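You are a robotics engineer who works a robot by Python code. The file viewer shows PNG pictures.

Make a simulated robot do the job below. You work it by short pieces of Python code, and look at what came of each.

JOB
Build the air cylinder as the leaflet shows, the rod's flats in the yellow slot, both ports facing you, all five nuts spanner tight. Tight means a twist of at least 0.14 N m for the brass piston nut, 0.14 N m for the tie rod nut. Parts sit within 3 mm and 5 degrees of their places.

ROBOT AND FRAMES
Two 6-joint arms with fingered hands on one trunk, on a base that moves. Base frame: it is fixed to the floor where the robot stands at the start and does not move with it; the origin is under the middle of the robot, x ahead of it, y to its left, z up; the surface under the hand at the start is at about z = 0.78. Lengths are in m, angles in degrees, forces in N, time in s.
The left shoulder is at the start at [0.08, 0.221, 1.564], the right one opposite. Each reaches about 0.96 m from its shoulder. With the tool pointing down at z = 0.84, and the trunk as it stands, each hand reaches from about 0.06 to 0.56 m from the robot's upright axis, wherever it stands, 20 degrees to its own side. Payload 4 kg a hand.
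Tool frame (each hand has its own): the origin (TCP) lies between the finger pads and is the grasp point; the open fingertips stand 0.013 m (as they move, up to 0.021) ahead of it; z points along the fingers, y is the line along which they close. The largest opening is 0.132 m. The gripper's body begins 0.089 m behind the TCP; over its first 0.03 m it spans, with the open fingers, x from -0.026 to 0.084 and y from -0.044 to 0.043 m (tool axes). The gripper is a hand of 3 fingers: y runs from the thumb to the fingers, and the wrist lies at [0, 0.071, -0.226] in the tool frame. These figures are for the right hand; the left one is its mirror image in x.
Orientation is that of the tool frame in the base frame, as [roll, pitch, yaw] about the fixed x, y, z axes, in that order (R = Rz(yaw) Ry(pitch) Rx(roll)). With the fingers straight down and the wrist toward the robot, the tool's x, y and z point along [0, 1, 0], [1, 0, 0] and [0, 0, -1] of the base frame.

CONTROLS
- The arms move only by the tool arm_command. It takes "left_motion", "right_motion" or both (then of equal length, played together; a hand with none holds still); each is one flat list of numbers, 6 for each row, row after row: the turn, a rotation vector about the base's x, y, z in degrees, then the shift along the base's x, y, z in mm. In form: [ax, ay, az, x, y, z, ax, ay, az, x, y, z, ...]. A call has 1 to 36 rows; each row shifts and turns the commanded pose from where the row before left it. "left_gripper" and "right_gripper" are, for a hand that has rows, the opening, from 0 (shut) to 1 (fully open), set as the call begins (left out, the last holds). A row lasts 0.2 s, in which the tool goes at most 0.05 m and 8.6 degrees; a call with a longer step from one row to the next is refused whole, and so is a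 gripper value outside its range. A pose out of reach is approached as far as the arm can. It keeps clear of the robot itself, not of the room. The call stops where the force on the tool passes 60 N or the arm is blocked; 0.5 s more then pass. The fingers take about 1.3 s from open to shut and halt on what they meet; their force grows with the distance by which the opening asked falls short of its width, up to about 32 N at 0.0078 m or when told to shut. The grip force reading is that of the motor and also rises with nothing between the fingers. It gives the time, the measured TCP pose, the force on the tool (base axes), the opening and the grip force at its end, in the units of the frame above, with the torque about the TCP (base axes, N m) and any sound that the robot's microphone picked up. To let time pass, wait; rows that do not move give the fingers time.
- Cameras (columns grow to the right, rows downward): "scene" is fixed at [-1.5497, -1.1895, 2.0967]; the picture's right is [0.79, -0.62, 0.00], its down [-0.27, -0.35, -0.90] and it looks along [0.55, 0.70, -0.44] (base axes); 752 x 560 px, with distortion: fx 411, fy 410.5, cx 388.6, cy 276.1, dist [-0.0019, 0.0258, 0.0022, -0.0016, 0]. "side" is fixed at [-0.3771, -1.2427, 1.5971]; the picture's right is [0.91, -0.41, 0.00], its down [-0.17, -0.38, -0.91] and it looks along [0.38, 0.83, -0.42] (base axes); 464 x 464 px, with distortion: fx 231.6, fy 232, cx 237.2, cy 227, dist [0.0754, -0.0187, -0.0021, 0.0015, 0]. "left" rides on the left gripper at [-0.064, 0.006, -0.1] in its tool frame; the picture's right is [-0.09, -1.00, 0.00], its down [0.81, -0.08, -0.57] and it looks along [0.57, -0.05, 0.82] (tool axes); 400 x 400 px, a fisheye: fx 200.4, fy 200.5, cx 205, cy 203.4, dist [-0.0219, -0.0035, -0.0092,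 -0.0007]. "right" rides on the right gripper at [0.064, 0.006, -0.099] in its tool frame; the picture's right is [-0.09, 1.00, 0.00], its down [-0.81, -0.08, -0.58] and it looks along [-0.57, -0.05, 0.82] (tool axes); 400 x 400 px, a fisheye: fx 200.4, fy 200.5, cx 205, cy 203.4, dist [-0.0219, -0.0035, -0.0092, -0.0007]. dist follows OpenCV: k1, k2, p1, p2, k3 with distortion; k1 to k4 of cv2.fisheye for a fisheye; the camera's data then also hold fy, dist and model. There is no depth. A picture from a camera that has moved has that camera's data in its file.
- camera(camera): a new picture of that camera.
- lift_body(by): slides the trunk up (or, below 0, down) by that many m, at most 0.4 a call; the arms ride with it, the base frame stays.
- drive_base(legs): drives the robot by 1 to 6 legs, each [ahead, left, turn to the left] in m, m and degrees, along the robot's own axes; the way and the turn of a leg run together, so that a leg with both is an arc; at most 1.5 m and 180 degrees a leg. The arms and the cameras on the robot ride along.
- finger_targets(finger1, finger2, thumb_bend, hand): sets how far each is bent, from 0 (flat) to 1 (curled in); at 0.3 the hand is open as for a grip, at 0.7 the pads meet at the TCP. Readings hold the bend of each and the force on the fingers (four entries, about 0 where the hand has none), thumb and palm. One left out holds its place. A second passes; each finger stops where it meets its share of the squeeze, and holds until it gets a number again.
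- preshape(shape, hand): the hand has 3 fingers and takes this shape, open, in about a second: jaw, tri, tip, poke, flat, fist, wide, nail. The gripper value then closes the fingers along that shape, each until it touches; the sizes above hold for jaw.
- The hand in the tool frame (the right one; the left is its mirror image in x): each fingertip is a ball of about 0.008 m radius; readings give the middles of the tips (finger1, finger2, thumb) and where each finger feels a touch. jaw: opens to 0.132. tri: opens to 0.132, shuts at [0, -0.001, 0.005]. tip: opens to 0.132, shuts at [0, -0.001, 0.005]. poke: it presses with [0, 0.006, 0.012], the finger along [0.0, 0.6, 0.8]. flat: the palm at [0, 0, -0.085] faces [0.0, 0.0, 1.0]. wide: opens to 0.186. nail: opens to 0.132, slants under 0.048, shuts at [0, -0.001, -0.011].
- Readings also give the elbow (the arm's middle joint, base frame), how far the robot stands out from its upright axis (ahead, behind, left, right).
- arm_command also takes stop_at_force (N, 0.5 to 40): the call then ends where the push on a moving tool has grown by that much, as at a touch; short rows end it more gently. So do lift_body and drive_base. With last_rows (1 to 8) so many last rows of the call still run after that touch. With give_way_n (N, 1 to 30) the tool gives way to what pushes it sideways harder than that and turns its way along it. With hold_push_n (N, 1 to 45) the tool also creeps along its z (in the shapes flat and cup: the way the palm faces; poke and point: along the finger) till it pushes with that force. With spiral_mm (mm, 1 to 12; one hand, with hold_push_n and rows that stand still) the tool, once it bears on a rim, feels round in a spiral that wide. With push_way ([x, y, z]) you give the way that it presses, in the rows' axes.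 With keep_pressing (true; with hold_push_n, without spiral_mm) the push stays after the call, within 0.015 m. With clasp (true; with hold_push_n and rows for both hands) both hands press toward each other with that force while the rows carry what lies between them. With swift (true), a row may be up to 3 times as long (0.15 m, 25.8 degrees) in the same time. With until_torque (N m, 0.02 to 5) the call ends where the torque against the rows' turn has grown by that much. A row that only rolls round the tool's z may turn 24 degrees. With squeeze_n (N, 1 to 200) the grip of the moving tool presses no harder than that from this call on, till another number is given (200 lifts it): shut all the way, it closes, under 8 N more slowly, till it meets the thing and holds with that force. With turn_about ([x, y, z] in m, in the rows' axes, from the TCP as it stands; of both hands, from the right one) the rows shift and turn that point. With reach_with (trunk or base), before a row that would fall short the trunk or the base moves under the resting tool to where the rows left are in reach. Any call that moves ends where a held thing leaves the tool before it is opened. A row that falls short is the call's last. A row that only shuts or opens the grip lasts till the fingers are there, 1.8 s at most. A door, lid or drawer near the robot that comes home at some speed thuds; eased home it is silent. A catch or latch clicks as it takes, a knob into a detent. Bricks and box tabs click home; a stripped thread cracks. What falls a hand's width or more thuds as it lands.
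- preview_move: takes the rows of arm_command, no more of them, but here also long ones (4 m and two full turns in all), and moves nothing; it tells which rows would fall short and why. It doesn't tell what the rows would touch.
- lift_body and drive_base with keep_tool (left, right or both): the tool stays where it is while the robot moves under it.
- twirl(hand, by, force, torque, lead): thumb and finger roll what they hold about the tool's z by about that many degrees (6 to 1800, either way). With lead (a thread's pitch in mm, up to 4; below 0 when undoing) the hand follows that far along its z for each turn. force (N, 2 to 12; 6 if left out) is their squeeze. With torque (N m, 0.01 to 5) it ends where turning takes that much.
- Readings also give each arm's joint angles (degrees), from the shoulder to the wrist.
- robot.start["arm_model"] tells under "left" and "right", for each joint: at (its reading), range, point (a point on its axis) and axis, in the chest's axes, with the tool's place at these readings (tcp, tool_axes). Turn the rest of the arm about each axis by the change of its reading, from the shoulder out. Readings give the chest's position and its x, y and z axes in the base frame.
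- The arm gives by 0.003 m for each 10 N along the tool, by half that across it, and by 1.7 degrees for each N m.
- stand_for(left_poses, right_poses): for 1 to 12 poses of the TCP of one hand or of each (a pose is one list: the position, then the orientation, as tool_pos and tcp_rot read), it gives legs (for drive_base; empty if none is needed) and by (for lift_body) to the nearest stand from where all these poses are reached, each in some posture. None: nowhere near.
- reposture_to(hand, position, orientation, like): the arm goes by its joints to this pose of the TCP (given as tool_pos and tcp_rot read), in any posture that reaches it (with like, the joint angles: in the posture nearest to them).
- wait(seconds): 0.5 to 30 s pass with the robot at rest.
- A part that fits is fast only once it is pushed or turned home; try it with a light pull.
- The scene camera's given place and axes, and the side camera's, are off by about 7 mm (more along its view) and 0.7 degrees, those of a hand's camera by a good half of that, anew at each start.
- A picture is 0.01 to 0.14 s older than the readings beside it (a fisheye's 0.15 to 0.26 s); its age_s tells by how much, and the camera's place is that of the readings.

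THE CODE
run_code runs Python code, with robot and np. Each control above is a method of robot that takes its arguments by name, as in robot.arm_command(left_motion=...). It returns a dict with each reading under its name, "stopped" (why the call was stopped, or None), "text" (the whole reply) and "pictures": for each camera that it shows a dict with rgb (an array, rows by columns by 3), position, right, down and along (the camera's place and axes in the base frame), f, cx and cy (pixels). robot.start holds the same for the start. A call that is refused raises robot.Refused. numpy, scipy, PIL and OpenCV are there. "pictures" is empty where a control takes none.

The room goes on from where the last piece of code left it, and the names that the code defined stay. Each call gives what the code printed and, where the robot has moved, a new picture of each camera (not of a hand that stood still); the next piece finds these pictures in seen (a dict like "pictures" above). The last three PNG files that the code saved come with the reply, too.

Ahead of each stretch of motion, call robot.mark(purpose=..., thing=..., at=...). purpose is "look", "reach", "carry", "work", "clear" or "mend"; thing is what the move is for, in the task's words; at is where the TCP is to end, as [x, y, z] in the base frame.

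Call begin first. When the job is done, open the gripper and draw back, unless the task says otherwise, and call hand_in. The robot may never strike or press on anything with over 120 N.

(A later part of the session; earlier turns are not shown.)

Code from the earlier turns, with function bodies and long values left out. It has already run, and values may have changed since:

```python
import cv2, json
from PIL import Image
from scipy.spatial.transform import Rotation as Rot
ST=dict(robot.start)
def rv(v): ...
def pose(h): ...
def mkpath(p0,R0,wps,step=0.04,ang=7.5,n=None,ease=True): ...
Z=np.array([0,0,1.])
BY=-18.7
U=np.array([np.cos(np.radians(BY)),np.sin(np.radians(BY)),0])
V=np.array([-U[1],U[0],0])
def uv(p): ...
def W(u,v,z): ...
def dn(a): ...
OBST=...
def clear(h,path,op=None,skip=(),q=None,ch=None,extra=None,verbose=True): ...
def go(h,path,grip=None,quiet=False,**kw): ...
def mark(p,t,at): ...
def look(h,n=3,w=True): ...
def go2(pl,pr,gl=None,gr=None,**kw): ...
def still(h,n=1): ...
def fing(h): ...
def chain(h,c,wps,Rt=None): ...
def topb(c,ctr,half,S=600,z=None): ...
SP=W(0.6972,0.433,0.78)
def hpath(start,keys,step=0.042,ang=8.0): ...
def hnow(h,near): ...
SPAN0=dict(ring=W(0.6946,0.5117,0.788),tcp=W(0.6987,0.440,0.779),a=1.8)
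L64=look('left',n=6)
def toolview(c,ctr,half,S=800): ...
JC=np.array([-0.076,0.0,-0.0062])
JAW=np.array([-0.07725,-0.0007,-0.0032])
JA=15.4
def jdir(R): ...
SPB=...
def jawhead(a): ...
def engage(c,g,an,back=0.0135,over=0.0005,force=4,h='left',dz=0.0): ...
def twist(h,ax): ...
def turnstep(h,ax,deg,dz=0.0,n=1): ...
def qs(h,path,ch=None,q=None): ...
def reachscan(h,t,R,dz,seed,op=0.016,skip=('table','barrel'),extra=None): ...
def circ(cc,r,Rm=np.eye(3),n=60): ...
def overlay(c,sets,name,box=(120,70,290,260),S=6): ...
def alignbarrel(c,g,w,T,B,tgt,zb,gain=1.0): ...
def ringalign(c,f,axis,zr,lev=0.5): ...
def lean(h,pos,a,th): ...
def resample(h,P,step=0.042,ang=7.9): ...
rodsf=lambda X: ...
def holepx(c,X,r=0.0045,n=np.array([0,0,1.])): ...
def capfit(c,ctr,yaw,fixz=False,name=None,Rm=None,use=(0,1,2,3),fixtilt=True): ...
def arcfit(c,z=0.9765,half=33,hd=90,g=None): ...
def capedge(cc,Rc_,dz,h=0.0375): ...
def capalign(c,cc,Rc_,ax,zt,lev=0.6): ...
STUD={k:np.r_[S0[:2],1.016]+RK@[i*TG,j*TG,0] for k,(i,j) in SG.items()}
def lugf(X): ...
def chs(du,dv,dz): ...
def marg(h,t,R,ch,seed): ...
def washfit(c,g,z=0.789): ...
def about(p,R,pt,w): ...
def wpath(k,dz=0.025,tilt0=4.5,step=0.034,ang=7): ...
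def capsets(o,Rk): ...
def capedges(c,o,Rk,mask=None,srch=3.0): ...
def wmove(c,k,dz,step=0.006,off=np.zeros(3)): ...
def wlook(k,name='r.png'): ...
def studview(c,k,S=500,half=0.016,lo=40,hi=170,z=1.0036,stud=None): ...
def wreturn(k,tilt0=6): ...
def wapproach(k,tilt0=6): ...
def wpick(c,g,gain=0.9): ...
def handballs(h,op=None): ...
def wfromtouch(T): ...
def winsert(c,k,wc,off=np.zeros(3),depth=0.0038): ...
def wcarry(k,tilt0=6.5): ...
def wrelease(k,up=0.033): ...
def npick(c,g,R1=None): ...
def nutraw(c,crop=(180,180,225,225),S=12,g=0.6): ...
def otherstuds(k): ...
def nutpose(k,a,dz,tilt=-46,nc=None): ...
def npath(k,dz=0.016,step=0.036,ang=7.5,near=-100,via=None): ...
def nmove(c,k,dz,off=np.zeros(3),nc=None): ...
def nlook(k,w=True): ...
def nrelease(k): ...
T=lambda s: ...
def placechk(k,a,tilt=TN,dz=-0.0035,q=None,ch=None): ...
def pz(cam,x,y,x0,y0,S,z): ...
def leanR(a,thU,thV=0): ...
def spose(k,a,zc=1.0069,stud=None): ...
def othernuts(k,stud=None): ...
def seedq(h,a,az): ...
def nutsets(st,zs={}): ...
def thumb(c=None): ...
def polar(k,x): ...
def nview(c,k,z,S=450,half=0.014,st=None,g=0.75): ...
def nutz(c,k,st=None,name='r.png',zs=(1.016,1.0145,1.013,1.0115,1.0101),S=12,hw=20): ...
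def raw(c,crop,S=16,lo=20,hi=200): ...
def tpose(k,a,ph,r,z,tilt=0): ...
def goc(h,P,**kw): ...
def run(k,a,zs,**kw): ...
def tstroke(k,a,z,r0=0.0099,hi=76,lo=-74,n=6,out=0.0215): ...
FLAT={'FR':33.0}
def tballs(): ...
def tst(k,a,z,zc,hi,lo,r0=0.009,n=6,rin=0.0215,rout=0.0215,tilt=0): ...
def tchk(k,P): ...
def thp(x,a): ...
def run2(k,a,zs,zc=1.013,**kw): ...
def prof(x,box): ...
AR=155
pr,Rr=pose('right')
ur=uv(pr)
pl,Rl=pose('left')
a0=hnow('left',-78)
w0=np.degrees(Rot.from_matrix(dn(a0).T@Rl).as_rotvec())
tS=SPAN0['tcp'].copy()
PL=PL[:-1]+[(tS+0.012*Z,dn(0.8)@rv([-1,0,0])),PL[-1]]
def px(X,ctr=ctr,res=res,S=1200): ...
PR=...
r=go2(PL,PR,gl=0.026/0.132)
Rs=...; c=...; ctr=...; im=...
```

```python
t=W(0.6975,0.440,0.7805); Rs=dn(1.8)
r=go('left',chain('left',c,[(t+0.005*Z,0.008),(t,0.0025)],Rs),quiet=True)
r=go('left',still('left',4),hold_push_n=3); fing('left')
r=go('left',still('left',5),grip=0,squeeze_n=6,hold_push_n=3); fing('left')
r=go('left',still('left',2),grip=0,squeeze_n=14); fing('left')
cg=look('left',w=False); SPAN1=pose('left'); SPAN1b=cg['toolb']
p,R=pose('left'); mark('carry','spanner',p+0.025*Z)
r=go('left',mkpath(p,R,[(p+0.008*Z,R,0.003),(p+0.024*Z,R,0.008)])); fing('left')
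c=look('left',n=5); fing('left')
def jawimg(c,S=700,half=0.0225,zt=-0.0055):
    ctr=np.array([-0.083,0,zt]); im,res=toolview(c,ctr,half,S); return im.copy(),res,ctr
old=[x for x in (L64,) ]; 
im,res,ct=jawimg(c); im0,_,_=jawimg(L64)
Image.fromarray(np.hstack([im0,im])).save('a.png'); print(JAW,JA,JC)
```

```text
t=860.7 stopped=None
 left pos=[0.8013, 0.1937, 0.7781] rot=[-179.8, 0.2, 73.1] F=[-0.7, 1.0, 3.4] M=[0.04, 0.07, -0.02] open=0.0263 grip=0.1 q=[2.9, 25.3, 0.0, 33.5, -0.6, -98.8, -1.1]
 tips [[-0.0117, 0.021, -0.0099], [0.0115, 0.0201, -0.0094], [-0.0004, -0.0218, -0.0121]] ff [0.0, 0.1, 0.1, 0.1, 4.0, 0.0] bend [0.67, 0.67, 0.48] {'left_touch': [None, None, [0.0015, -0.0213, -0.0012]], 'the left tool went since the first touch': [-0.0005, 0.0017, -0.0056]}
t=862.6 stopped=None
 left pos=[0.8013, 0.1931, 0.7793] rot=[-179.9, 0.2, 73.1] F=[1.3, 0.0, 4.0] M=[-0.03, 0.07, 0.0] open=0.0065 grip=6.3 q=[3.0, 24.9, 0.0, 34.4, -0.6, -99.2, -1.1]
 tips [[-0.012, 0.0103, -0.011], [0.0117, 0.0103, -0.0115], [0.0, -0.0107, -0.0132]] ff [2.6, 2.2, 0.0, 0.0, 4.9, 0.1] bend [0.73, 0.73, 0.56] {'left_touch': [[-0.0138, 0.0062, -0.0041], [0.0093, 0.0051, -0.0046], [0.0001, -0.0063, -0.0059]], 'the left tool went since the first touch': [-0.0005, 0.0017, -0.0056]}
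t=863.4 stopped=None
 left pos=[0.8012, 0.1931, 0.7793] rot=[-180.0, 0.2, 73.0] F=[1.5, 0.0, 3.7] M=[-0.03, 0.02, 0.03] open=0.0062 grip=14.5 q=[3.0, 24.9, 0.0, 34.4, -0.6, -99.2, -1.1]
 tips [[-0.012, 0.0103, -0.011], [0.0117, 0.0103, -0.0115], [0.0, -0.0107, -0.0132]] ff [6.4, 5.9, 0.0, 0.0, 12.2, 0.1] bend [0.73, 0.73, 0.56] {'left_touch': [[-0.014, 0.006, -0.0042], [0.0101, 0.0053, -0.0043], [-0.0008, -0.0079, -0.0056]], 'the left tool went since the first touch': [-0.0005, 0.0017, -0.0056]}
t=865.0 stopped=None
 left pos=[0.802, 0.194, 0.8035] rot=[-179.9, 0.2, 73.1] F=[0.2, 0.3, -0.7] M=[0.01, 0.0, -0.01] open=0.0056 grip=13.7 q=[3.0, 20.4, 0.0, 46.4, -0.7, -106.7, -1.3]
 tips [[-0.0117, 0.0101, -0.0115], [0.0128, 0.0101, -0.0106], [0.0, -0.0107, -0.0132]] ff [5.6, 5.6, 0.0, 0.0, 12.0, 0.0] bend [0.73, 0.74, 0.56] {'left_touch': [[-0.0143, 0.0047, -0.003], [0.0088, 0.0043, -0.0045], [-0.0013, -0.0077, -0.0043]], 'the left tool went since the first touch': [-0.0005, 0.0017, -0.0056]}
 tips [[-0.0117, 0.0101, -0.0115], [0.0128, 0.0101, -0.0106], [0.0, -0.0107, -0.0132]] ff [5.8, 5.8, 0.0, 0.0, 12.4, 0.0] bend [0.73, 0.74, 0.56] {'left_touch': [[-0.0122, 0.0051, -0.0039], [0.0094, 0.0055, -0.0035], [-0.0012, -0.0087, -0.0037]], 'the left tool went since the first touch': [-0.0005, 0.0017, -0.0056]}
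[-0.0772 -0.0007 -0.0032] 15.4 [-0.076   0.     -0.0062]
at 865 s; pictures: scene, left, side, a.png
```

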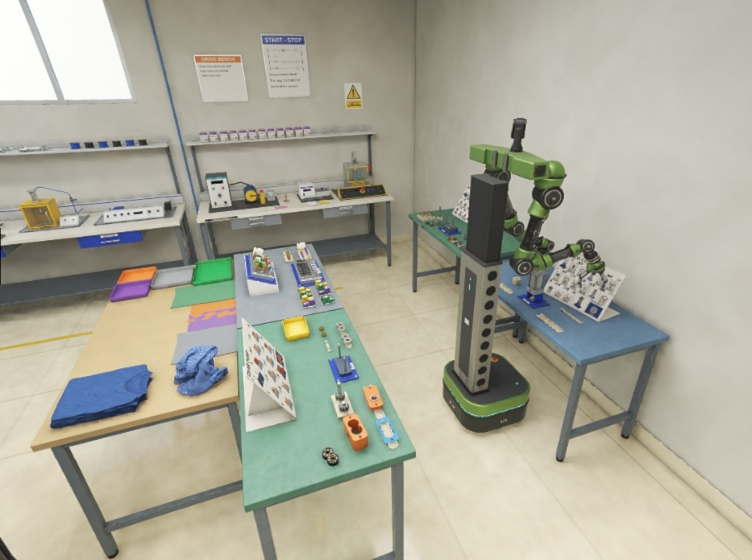

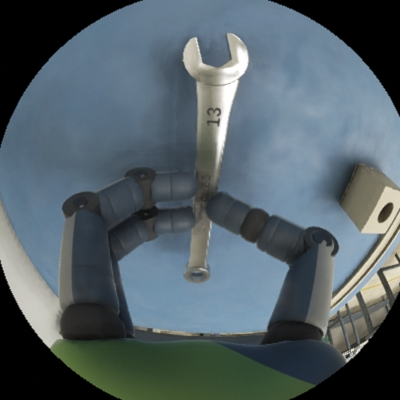

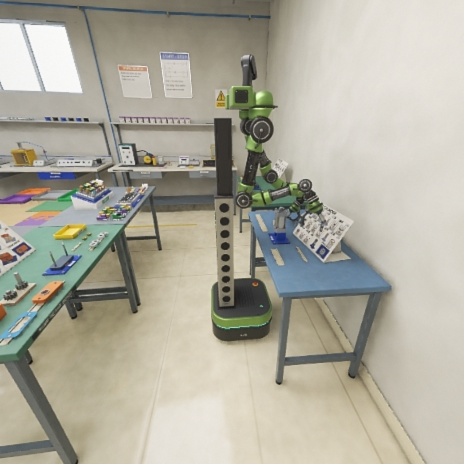

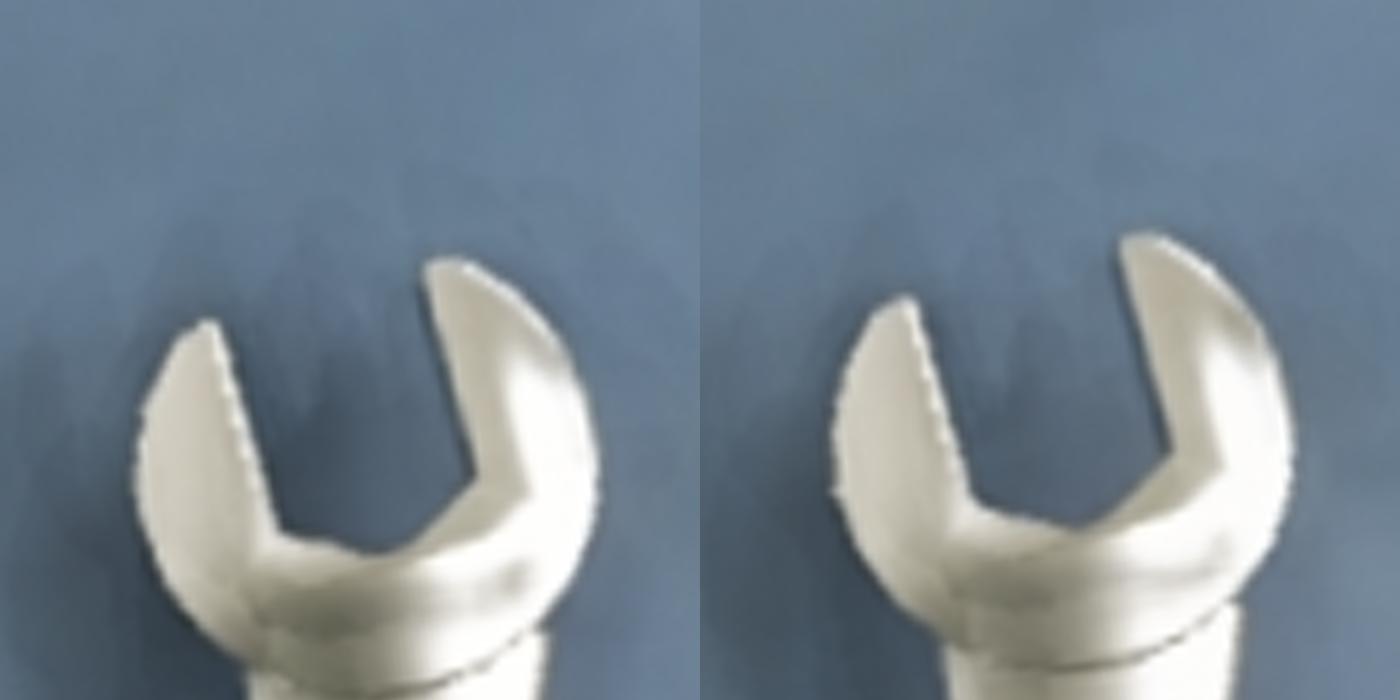

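```python
JAW=np.array([-0.0789,-0.0004,-0.0032]); JA=15.0; SPB=SPB+np.r_[-0.0016,0.0003,0,0] if SPB[:,0].min()>-0.0865 or True else SPB
print(np.round(SPB,4)[[0,1,2,-2,-1]],len(SPB))
def spose(k,a,zc=1.0072,back=0.0,up=0.0,lean_=0):
    R=dn(a)@rv([0,lean_,0]); j=jdir(R); j[2]=0; j/=np.linalg.norm(j); return np.r_[STUD[k][:2],zc+up]-back*j-R@JAW,R
def schk(k,P,q=None,ch=None):
    X=np.vstack([handballs('left',0.006),SPB]); f=lambda g:min(round(float((g(X[:,:3]@R_.T+p_)-X[:,3]).min()*1000),1) for p_,R_ in P)
    res,q=clear('left',P,op=0.006,extra=SPB,q=q,ch=ch,skip=('cage','cap','barrel')); print('   other nuts',f(othernuts(k)),'cap',f(OBST['cap'])); return q
p,R=pose('left'); aFR=FLAT['FR']-15-180; tA,RA=spose('FR',aFR,back=0.016); print(uv(tA))
keys=[(W(0.695,0.438,0.822),-35),(W(0.675,0.435,0.858),-85),(W(0.635,0.395,0.965),-124),(W(0.618,0.27,1.035),-152),(W(0.60,0.12,1.035),aFR+1),(tA+0.010*Z+0.003*U-0.003*V,aFR),(tA,aFR)]
P=hpath((p,hnow('left',2)),keys,step=0.034,ang=7.5)
q=schk('FR',P); print(np.round(qs('left',P)).astype(int)[:,[0,1,3,4,5,6,7]].tolist())
print('FR turn'); schk('FR',[spose('FR',a) for a in np.arange(aFR,aFR-61,-10)],q=q)
print('NR turn'); schk('NR',[spose('NR',a) for a in np.arange(aFR,aFR-61,-10)],q=q)
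for a in np.arange(-205,-241,-5): print('NL',a,end=' '); schk('NL',[spose('NL',a),spose('NL',a,back=0.016)],q=[-60,-25,0,130,-10,-70,-160])
```

```text
[[-0.0796  0.0003 -0.003   0.015 ]
 [-0.0766  0.0003 -0.003   0.015 ]
 [-0.0616  0.0003 -0.003   0.008 ]
 [ 0.0584 -0.0017 -0.003   0.008 ]
 [ 0.0714 -0.0017 -0.004   0.011 ]] 17
[0.5672 0.0746 1.004 ]
left 29 rows; ikerr 0.0 jump 7 margin 8 [ -61    6    0  100  -39  -95 -110] {'table': (0.015, 0), 'leaflet': (0.038, 6), 'rod': (0.025, 10), 'lug': (0.024, 28), 'right hand': (0.011, 28)}
   other nuts 28.9 cap -8.7
[[2, 21, 46, -5, -107, -7, 0], [1, 20, 48, -9, -107, -13, 0], [0, 19, 50, -13, -107, -19, 0], [-2, 18, 53, -17, -107, -25, 0], [-3, 17, 55, -21, -106, -31, 0], [-4, 15, 58, -24, -105, -38, 0], [-4, 13, 62, -27, -104, -44, 0], [-5, 11, 65, -31, -102, -50, 0], [-6, 9, 68, -33, -100, -56, 0], [-7, 7, 72, -35, -98, -63, 0], [-7, 5, 76, -37, -95, -69, 0], [-8, 2, 80, -39, -93, -75, 0], [-9, 0, 85, -40, -91, -82, 0], [-10, -3, 92, -40, -89, -89, 0], [-11, -6, 98, -40, -88, -96, 0], [-13, -8, 104, -39, -88, -102, 0], [-15, -10, 110, -38, -87, -109, 0], [-17, -11, 114, -37, -87, -114, 0], [-21, -12, 118, -36, -88, -119, 0], [-25, -11, 120, -35, -89, -122, 0], [-30, -10, 122, -35, -91, -124, 0], [-35, -8, 121, -35, -92, -125, 0], [-39, -6, 119, -35, -93, -124, 0], [-44, -3, 117, -36, -94, -123, 0], [-47, -1, 114, -37, -94, -121, 0], [-51, 2, 110, -37, -95, -119, 0], [-55, 5, 107, -38, -96, -117, 0], [-59, 7, 103, -39, -97, -114, 0], [-61, 6, 100, -39, -95, -110, 0]]
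FR turn
left 7 rows; ikerr 0.0 jump 10 margin 13 [ -63  -12    0  120  -14  -70 -159] {'lug': (0.008, 0), 'right hand': (0.02, 0)}
   other nuts 12.4 cap -10.0
NR turn
left 7 rows; ikerr 0.0 jump 9 margin 14 [ -74  -15    0  122  -20  -72 -149] {'lug': (0.008, 6), 'right hand': (0.006, 0)}
   other nuts 32.5 cap -10.0
NL -205 left 2 rows; ikerr 0.0 jump 25 margin 22 [ -72  -17    0  123  -29  -79 -134] {'lug': (0.002, 1)}
   other nuts 3.8 cap -10.0
NL -210 left 2 rows; ikerr 0.0 jump 20 margin 21 [ -73  -18    0  125  -26  -76 -138] {'lug': (0.003, 1)}
   other nuts 8.2 cap -10.0
NL -215 left 2 rows; ikerr 0.0 jump 16 margin 20 [ -73  -20    0  126  -24  -74 -142] {'lug': (0.005, 1)}
   other nuts 12.7 cap -10.0
NL -220 left 2 rows; ikerr 0.0 jump 11 margin 19 [ -73  -21    0  127  -21  -72 -147] {'lug': (0.006, 1)}
   other nuts 16.5 cap -10.0
NL -225 left 2 rows; ikerr 0.0 jump 9 margin 18 [ -73  -23    0  128  -18  -69 -151] {'lug': (0.007, 1)}
   other nuts 19.6 cap -10.0
NL -230 left 2 rows; ikerr 0.0 jump 9 margin 12 [ -72  -25    0  129  -15  -67 -157] {'lug': (0.009, 1)}
   other nuts 20.9 cap -10.0
NL -235 left 2 rows; ikerr 0.0 jump 7 margin 5 [ -71  -26    0  130  -11  -65 -163] {'lug': (0.01, 1)}
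   other nuts 22.2 cap -10.0
NL -240 left 2 rows; ikerr 2.2 jump 12 margin 0 [ -70  -28    0  131   -7  -64 -169] {'lug': (0.01, 0)}
   other nuts 23.6 cap -10.0
at 865 s; pictures: none, as the robot has not moved
```

```python
tA,RA=spose('FR',aFR,back=0.016,up=0.0015)
keys[-2:]=[(tA+0.010*Z+0.003*U-0.003*V,aFR),(tA,aFR)]
P=hpath((p,hnow('left',2)),keys,step=0.034,ang=7.5)
P=P[:-1]+[(tA+0.010*Z+0.003*U-0.003*V,RA),(tA+0.003*Z,RA),(tA,RA)]
mark('carry','spanner',spose('FR',aFR)[0])
r=go('left',P); fing('left')
def jview(c,k,flat=None,off=np.zeros(3),S=900,half=0.026,name='a.png',zt=1.0101):
    "top view at the nut's top, with the nut and the jaw drawn"
    pb,Rb=c['toolb']; o=np.r_[STUD[k][:2],zt]+off; jw=pb+Rb@JAW; ctr=0.6*o+0.4*np.r_[jw[:2],zt]; im,res=topb(c,ctr,half,S)
    im=(np.clip(im/230.,0,1)**0.7*255).astype(np.uint8); im2=im.copy()
    def px(X):
        X=np.atleast_2d(X); v=X-c['position']; Y=c['position']+v*((zt-c['position'][2])/v[:,2])[:,None]-ctr
        return np.round(8*np.c_[S/2-Y@V/res,S/2-Y@U/res]).astype(np.int32)
    th=np.radians((FLAT[k] if flat is None else flat)+30+60*np.arange(7)); H=o+0.0075*(np.cos(th)[:,None]*U+np.sin(th)[:,None]*V)
    for X,col in ((H,(0,255,0)),(circ(o+0.0059*Z,0.003,n=24),(255,0,255)),(circ(o-0.0065*Z,0.008,n=30),(0,255,255))): cv2.polylines(im2,[px(X)],True,col,1,cv2.LINE_AA,3)
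    j=jdir(Rb); n=np.cross(Rb[:,2],j); top=jw-0.0023*Rb[:,2]
    cv2.polylines(im2,[px(np.array([top+a*j+b*n for a,b in ((0.0094,0.00675),(-0.0038,0.00675),(-0.0076,0),(-0.0038,-0.00675),(0.0094,-0.00675))]))],False,(255,0,0),1,cv2.LINE_AA,3)
    Image.fromarray(np.hstack([im,im2])).save(name); d=o-jw; print('nut from jaw: along %.1f, across %.1f, jaw z %.4f, heading %.1f'%(d@j*1000,d@n*1000,jw[2],np.degrees(np.arctan2(j@V,j@U))))
c=look('left',n=5); jview(c,'FR',S=750)
```

```text
t=872.6 stopped=None
 left pos=[0.5605, -0.111, 1.0041] rot=[179.7, -0.1, -91.4] F=[-0.2, -0.3, -0.6] M=[-0.01, 0.05, -0.02] open=0.0054 grip=13.9 q=[-61.4, 5.9, 0.0, 100.9, -39.1, -95.8, -109.3]
 tips [[-0.0117, 0.0101, -0.0115], [0.0128, 0.0101, -0.0106], [0.0, -0.0107, -0.0132]] ff [5.1, 5.1, 0.0, 0.1, 11.2, 0.1] bend [0.73, 0.74, 0.56] {'left_touch': [[-0.013, 0.0049, -0.0045], [0.0101, 0.0048, -0.0031], [-0.0023, -0.0085, -0.0039]], 'the left tool went since the first touch': [-0.0005, 0.0017, -0.0056]}
nut from jaw: along 14.9, across 1.9, jaw z 1.0076, heading 122.2
at 873 s; pictures: scene, left, side, a.png
```

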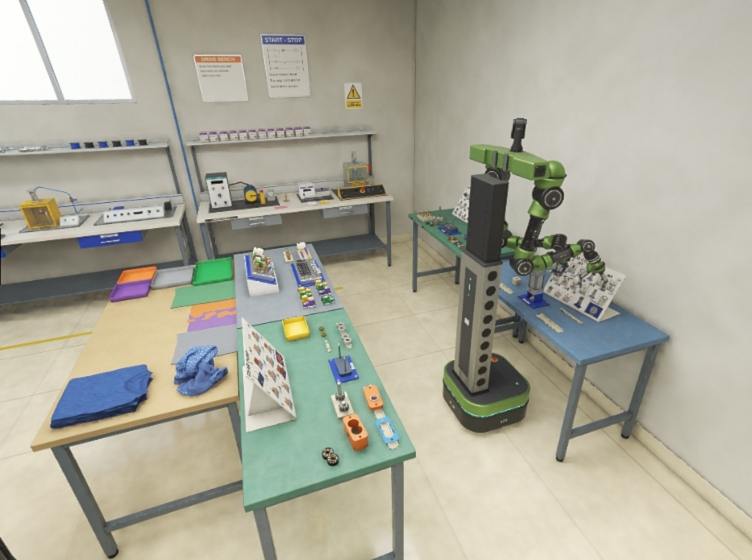

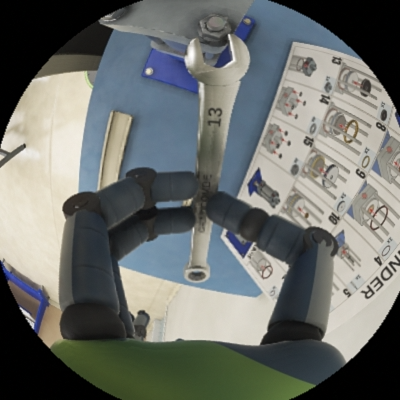

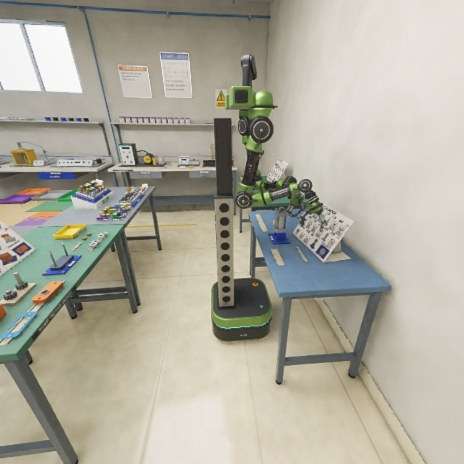

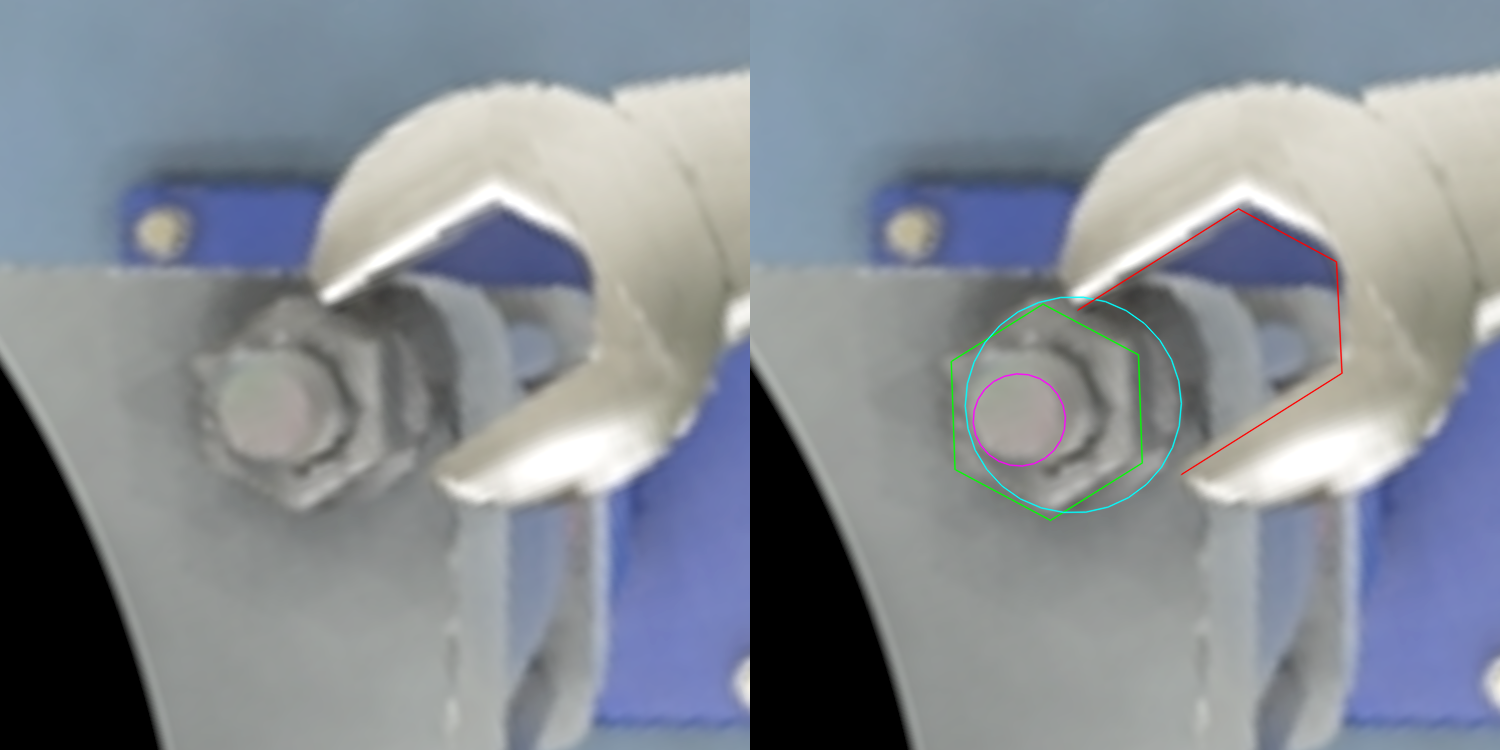

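```python
mark('work','tie rod nut',spose('FR',aFR)[0])
gN=STUD['FR']+0.0003*U; r=engage(c,gN,FLAT['FR']+0.5+BY,back=0.0146,over=0.0003,dz=-0.0002)
c=look('left',n=5); print(ST['left_mean force'],ST['left_moment']); jview(c,'FR',off=0.0005*U,S=750,half=0.02)
```

```text
turn 0.3 move [-0.0057  0.0138 -0.0002]
t=874.6 stopped=stopped in row 5 (left hand): the force on the tool changed by as much as was asked; the commanded pose now lies on the row's line, as far along as the tool got
 left pos=[0.562, -0.1059, 1.0053] rot=[179.8, 0.0, -91.4] F=[1.0, 2.8, -0.2] M=[-0.02, -0.04, 0.0] open=0.0057 grip=14.4 q=[-61.1, 5.4, 0.0, 101.5, -39.1, -95.7, -109.6]
['clock: 874.6', "left joints allow a turn about the tool's z of: [60.0, -30.0]", "stopped in row 5 (left hand): the force on the tool changed by as much as was asked; the commanded pose now lies on the row's line, as far along as the tool got"]
[0.15, 1.33, -0.68] [-0.01, 0.0, -0.06]
nut from jaw: along 12.4, across 0.7, jaw z 1.0080, heading 122.2
at 875 s; pictures: scene, side, a.png
```

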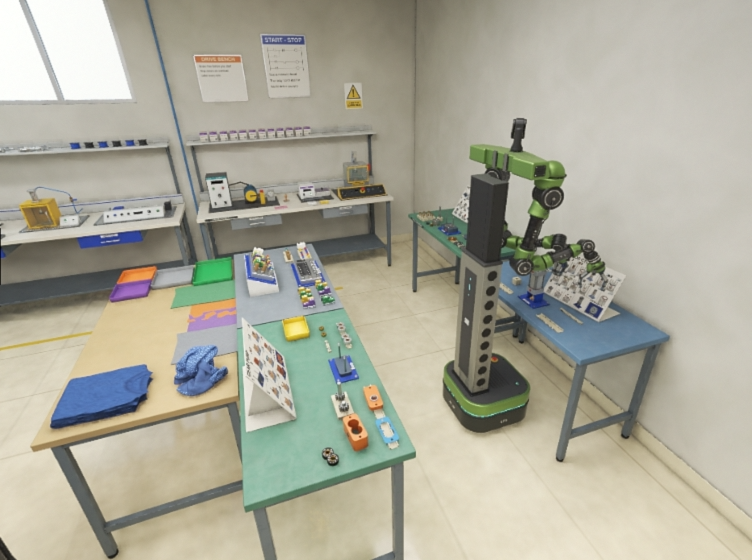

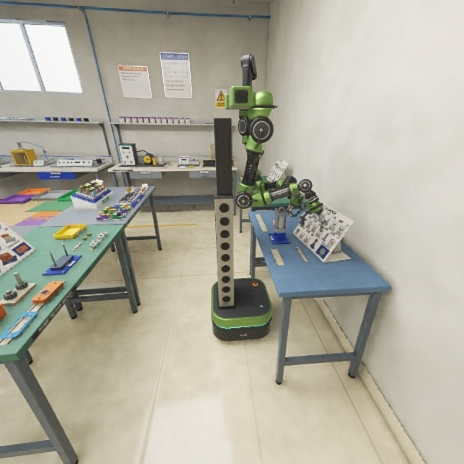

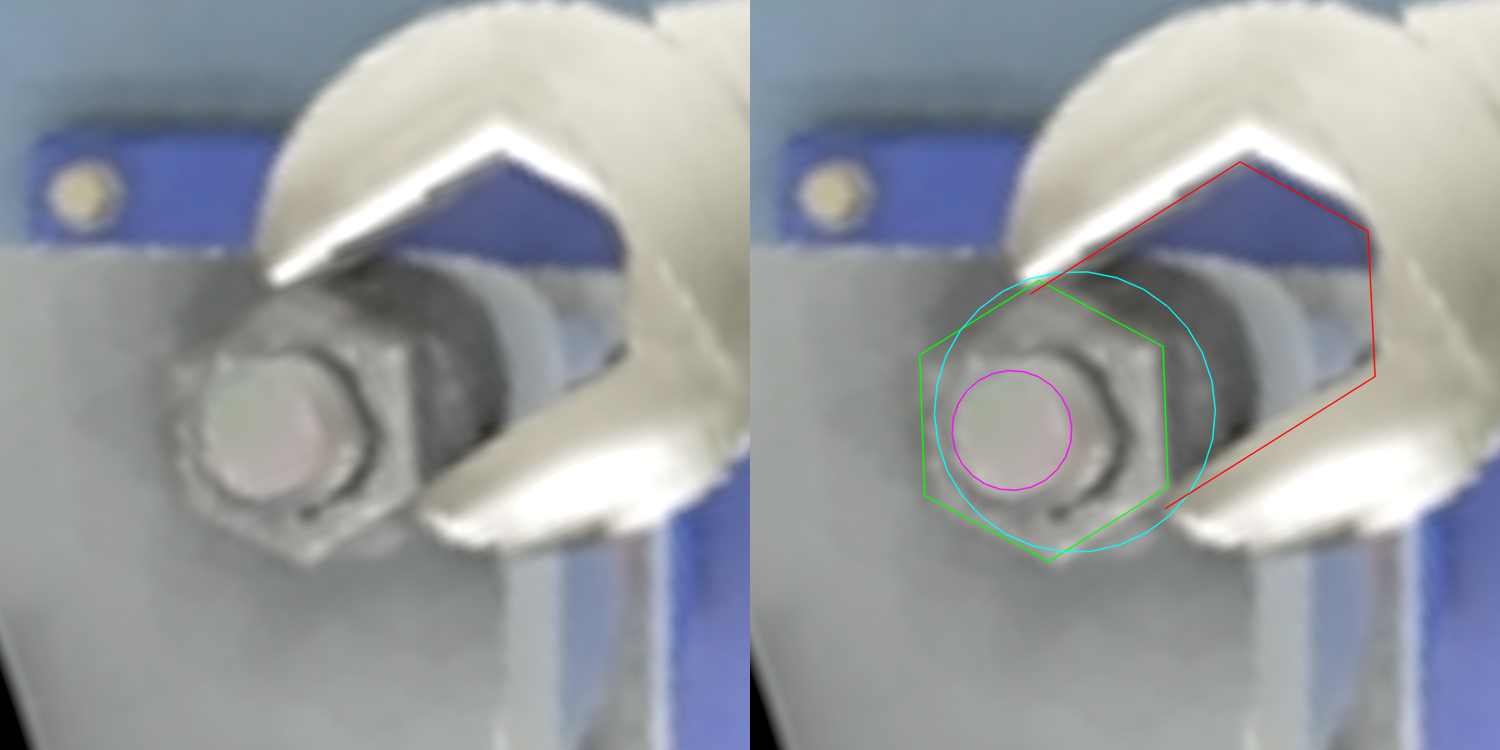

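```python
pb,Rb=c['toolb']; p,R=pose('left'); j=jdir(Rb); j[2]=0; n_=np.cross(Rb[:,2],j)
r=go('left',mkpath(p,R,[(p+0.0128*j+0.0001*n_-0.0004*Z,R,0.0025)]),stop_at_force=6)
c=look('left',n=5); print(uv(ST['left_mean force']),ST['left_moment']); jview(c,'FR',off=0.0005*U,S=750,half=0.02)
```

```text
t=876.9 stopped=None
 left pos=[0.5585, -0.0967, 1.0046] rot=[179.8, -0.1, -91.4] F=[0.3, -0.5, -0.3] M=[0.0, -0.01, 0.01] open=0.0052 grip=13.9 q=[-61.2, 3.6, 0.0, 103.6, -39.1, -96.0, -109.7]
[ 0.6932 -0.8316 -0.8   ] [0.02, -0.02, -0.02]
nut from jaw: along 1.6, across -0.0, jaw z 1.0073, heading 122.3
at 877 s; pictures: scene, left, side, a.png
```

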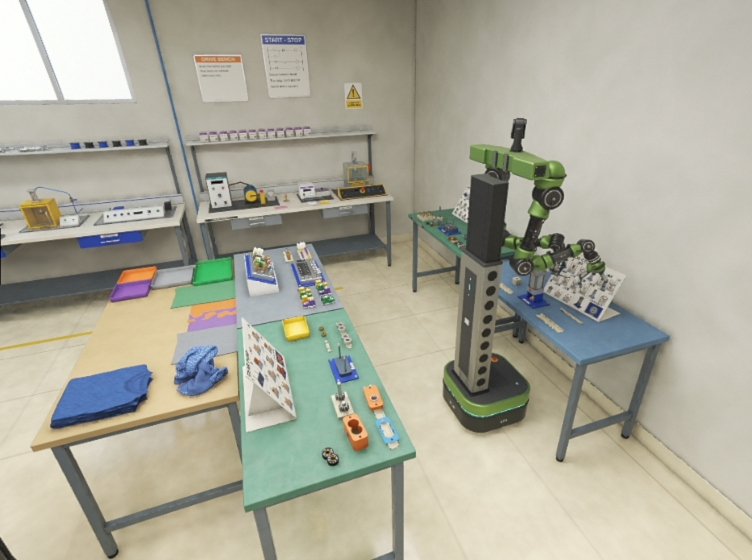

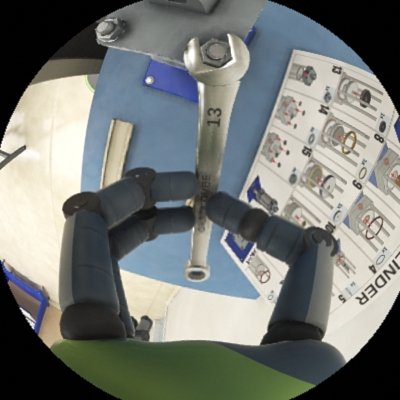

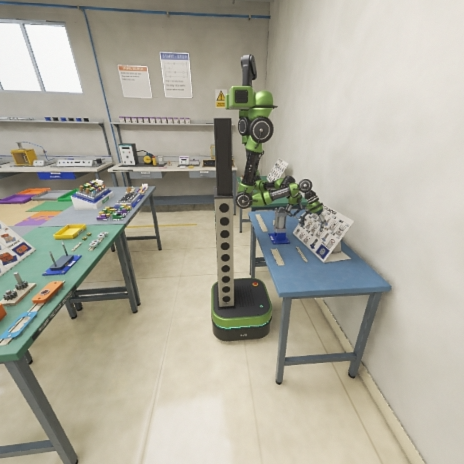

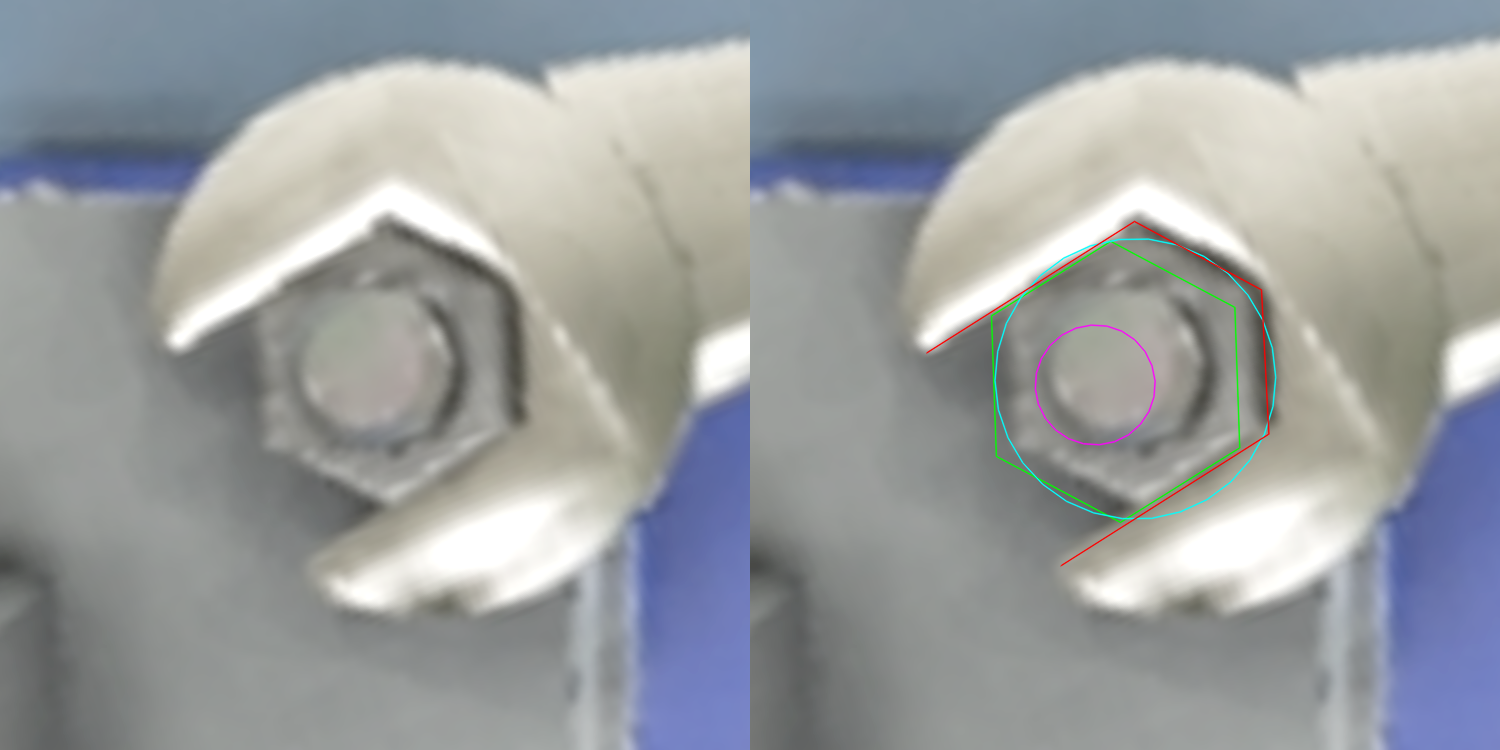

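```python
def tighten(k,first=4.0,goal=0.29,amax=40,step=2.0):
    p,R=pose('left'); j=jdir(R); ax=p+R@JAW+0.0003*j; tot=0; log=[]; d=first
    while tot<amax:
        turnstep('left',ax,d,n=int(np.ceil(d/2.0))); tot+=d; T_=twist('left',ax); F=np.array(ST['left_mean force']); log.append((tot,T_))
        print('  turned %.1f twist %.3f F'%(tot,T_),np.round(uv(F),1),'M',ST['left_moment'],'ff',np.round(ST['left_finger forces'],1)[[0,1,4]],'a %.1f'%hnow('left',-170))
        if T_>=goal or np.linalg.norm(F)>15: break
        d=step if T_<0.2 else 1.3
    return ax,log
cE=c; ax,log=tighten('FR',amax=24)
c=look('left',n=5); print('held twist',twist('left',ax)); jview(c,'FR',off=0.0005*U,S=750,half=0.02)
```

```text
turned 4.0 twist 0.008 F [ 1.3 -0.5 -0.9] M [0.02, -0.01, -0.08] ff [ 5.7  5.6 13.6] a -166.6
  turned 6.0 twist -0.022 F [ 0.8 -0.9 -0.4] M [0.02, -0.04, -0.07] ff [ 5.9  5.6 13. ] a -168.7
  turned 8.0 twist 0.028 F [ 0.6 -1.7 -0.4] M [0.08, 0.01, 0.0] ff [ 6.3  5.4 12.9] a -170.5
  turned 10.0 twist 0.063 F [ 1.1 -2.4 -0.4] M [0.05, -0.05, 0.0] ff [ 6.3  5.3 13. ] a -172.6
  turned 12.0 twist 0.054 F [ 1.4 -2.7 -1.1] M [0.0, -0.06, -0.04] ff [ 5.4  5.6 13. ] a -174.6
  turned 14.0 twist 0.030 F [ 1.3 -1.8 -0.8] M [0.01, 0.0, -0.06] ff [ 5.   5.6 12.3] a -176.7
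  turned 16.0 twist 0.058 F [ 1.6 -2.8 -0.5] M [0.04, 0.0, -0.06] ff [ 4.6  5.8 12.5] a -178.6
  turned 18.0 twist 0.040 F [ 1.1 -2.2 -0.5] M [0.03, -0.03, -0.05] ff [ 5.   5.6 12.4] a -180.7
  turned 20.0 twist 0.068 F [ 1.2 -2.8 -0.9] M [-0.02, 0.01, -0.04] ff [ 4.6  5.8 12.4] a -182.6
  turned 22.0 twist 0.017 F [ 0.7 -2.6 -1. ] M [0.0, 0.02, -0.05] ff [ 4.8  5.7 12. ] a -184.5
  turned 24.0 twist 0.079 F [ 0.6 -2.4  0.1] M [0.02, -0.02, 0.01] ff [ 5.8  5.3 11.9] a -186.4
held twist 0.062100026794593005
nut from jaw: along 0.8, across -0.5, jaw z 1.0068, heading 98.5
at 888 s; pictures: scene, left, side, a.png
```

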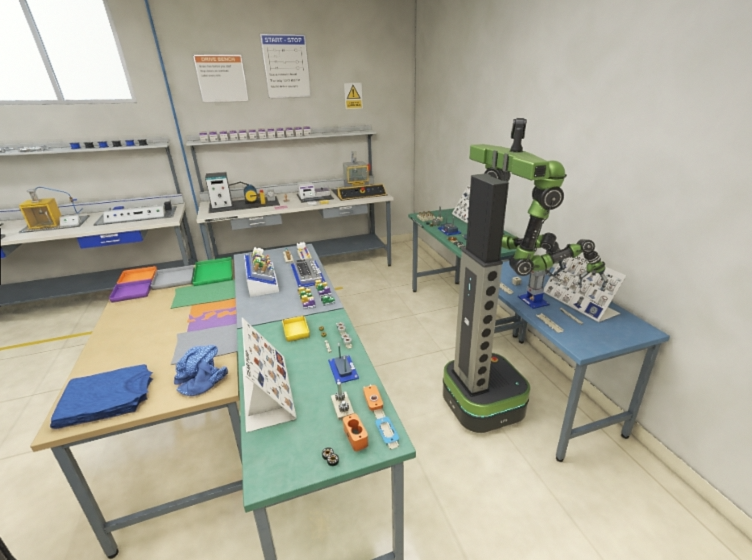

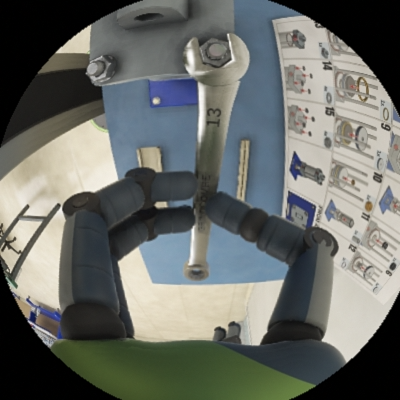

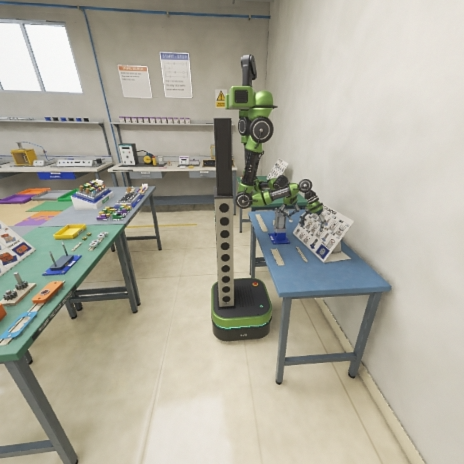

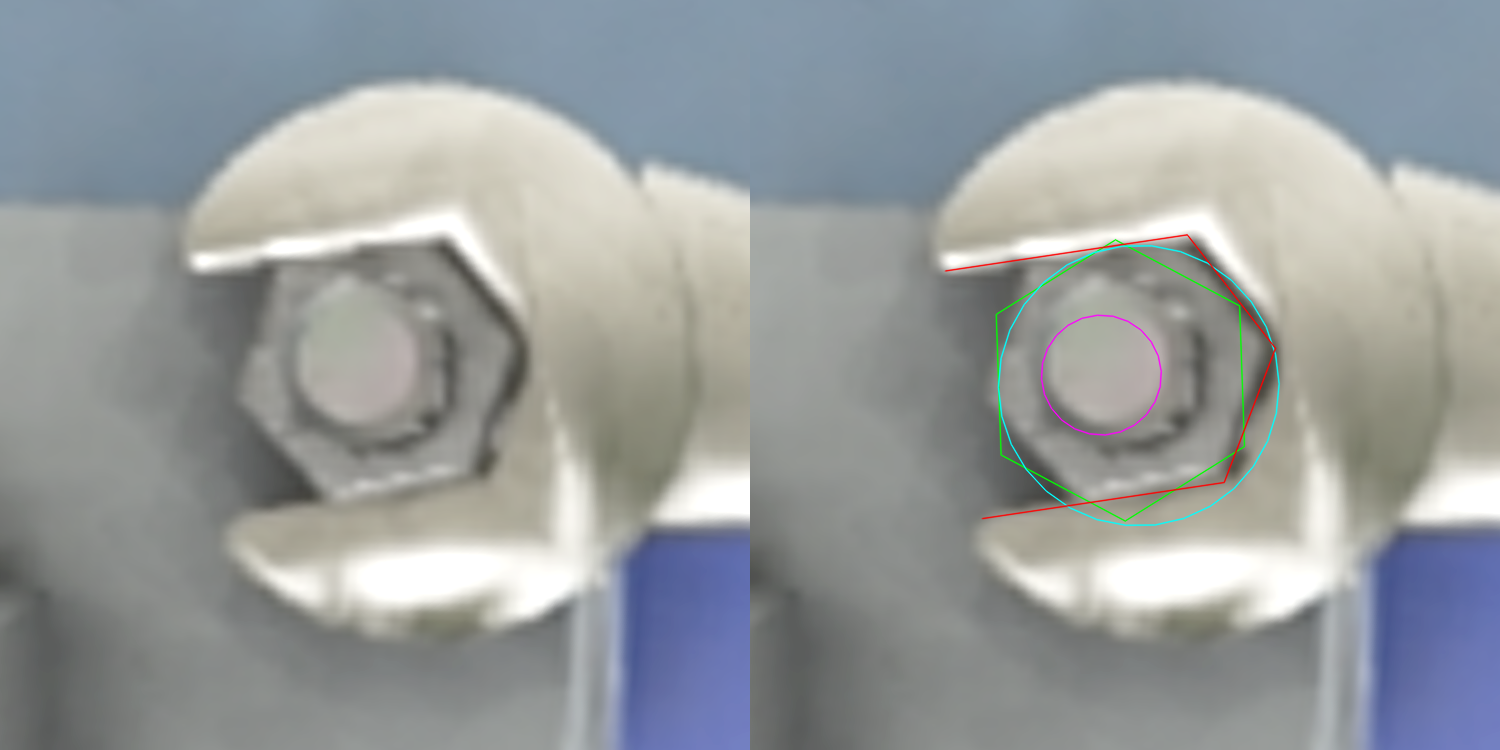

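```python
def tighten(k,first=5.0,goal=0.29,amin=-232,ax=None,near=-190):
    p,R=pose('left'); j=jdir(R); ax=p+R@JAW+0.0003*j if ax is None else ax; tot=0; log=[]; d=first
    while True:
        d=min(d,hnow('left',near)-amin)
        if d<0.8: print('end of the swing'); break
        turnstep('left',ax,d,n=int(np.ceil(d/2.5))); tot+=d; T_=twist('left',ax); F=np.array(ST['left_mean force']); log.append((tot,T_))
        print('  turned %.1f twist %.3f F'%(tot,T_),np.round(uv(F),1),'M',ST['left_moment'],'ff',np.round(ST['left_finger forces'],1)[[0,1,4]],'a %.1f'%hnow('left',near))
        if T_>=goal or np.linalg.norm(F)>15: break
        d=5 if T_<0.11 else 2 if T_<0.21 else 1.3
    return ax,log
ax,log=tighten('FR',amin=-230,ax=ax)
c=look('left',n=5); print('held twist',twist('left',ax)); jview(c,'FR',off=0.0005*U,S=750,half=0.02)
```

```text
turned 5.0 twist 0.063 F [-0.  -1.8 -0.7] M [0.05, -0.01, 0.04] ff [ 5.7  5.3 11.7] a -191.5
  turned 10.0 twist 0.073 F [-0.1 -3.1 -0.9] M [-0.03, -0.06, 0.01] ff [ 5.2  5.3 11.9] a -196.6
  turned 15.0 twist 0.141 F [ 0.2 -2.6 -1. ] M [0.01, -0.01, 0.05] ff [ 5.5  5.2 11.9] a -201.5
  turned 17.0 twist 0.128 F [ 0.5 -2.6 -0.5] M [-0.01, 0.03, 0.01] ff [ 4.9  5.4 12.1] a -203.4
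  turned 19.0 twist 0.151 F [ 0.5 -2.4 -0.5] M [0.04, -0.04, 0.03] ff [ 5.7  5.1 12. ] a -205.5
  turned 21.0 twist 0.150 F [ 0.  -3.9 -0.7] M [0.03, 0.03, 0.0] ff [ 4.8  5.5 12. ] a -207.5
  turned 23.0 twist 0.137 F [-0.4 -3.4 -0.9] M [-0.03, 0.0, 0.03] ff [ 4.5  5.6 11.9] a -209.5
  turned 25.0 twist 0.126 F [-0.5 -3.8 -0.5] M [0.03, -0.05, 0.0] ff [ 4.9  5.4 12. ] a -211.4
  turned 27.0 twist 0.173 F [-0.3 -3.9 -1.2] M [-0.01, 0.01, 0.02] ff [ 4.7  5.6 12.2] a -213.5
  turned 29.0 twist 0.189 F [ 0.  -3.6 -0.3] M [0.01, -0.02, 0.02] ff [ 5.1  5.2 12.4] a -215.4
  turned 31.0 twist 0.119 F [-0.8 -3.5 -1. ] M [0.01, -0.05, 0.0] ff [ 5.   5.4 12.4] a -217.4
  turned 33.0 twist 0.201 F [-0.7 -3.5 -0.4] M [0.02, -0.03, 0.07] ff [ 5.1  5.4 12.5] a -219.3
  turned 35.0 twist 0.248 F [-0.2 -3.6 -0.9] M [0.0, 0.02, 0.07] ff [ 4.7  5.4 12.5] a -221.4
  turned 36.3 twist 0.249 F [ 0.  -3.7 -0.3] M [0.01, 0.04, 0.05] ff [ 4.6  5.6 12.8] a -222.9
  turned 37.6 twist 0.261 F [ 0.4 -3.4 -0.5] M [0.01, -0.05, 0.05] ff [ 4.4  5.3 12.8] a -224.0
  turned 38.9 twist 0.218 F [-0.3 -3.2 -0.5] M [0.03, -0.01, 0.05] ff [ 5.   5.3 12.6] a -225.5
  turned 40.2 twist 0.234 F [-0.3 -4.  -0.6] M [0.03, -0.02, 0.02] ff [ 4.5  5.2 12.8] a -226.5
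  turned 41.5 twist 0.231 F [-0.8 -4.2 -1.2] M [-0.04, -0.04, 0.02] ff [ 4.8  5.1 13.3] a -228.0
  turned 42.8 twist 0.279 F [-1.8 -5.3 -0.5] M [-0.01, -0.01, 0.06] ff [ 5.5  5.2 13.2] a -229.4
end of the swing
held twist 0.2508337827741695
nut from jaw: along 1.7, across -0.8, jaw z 1.0064, heading 55.6
at 906 s; pictures: scene, left, side, a.png
```

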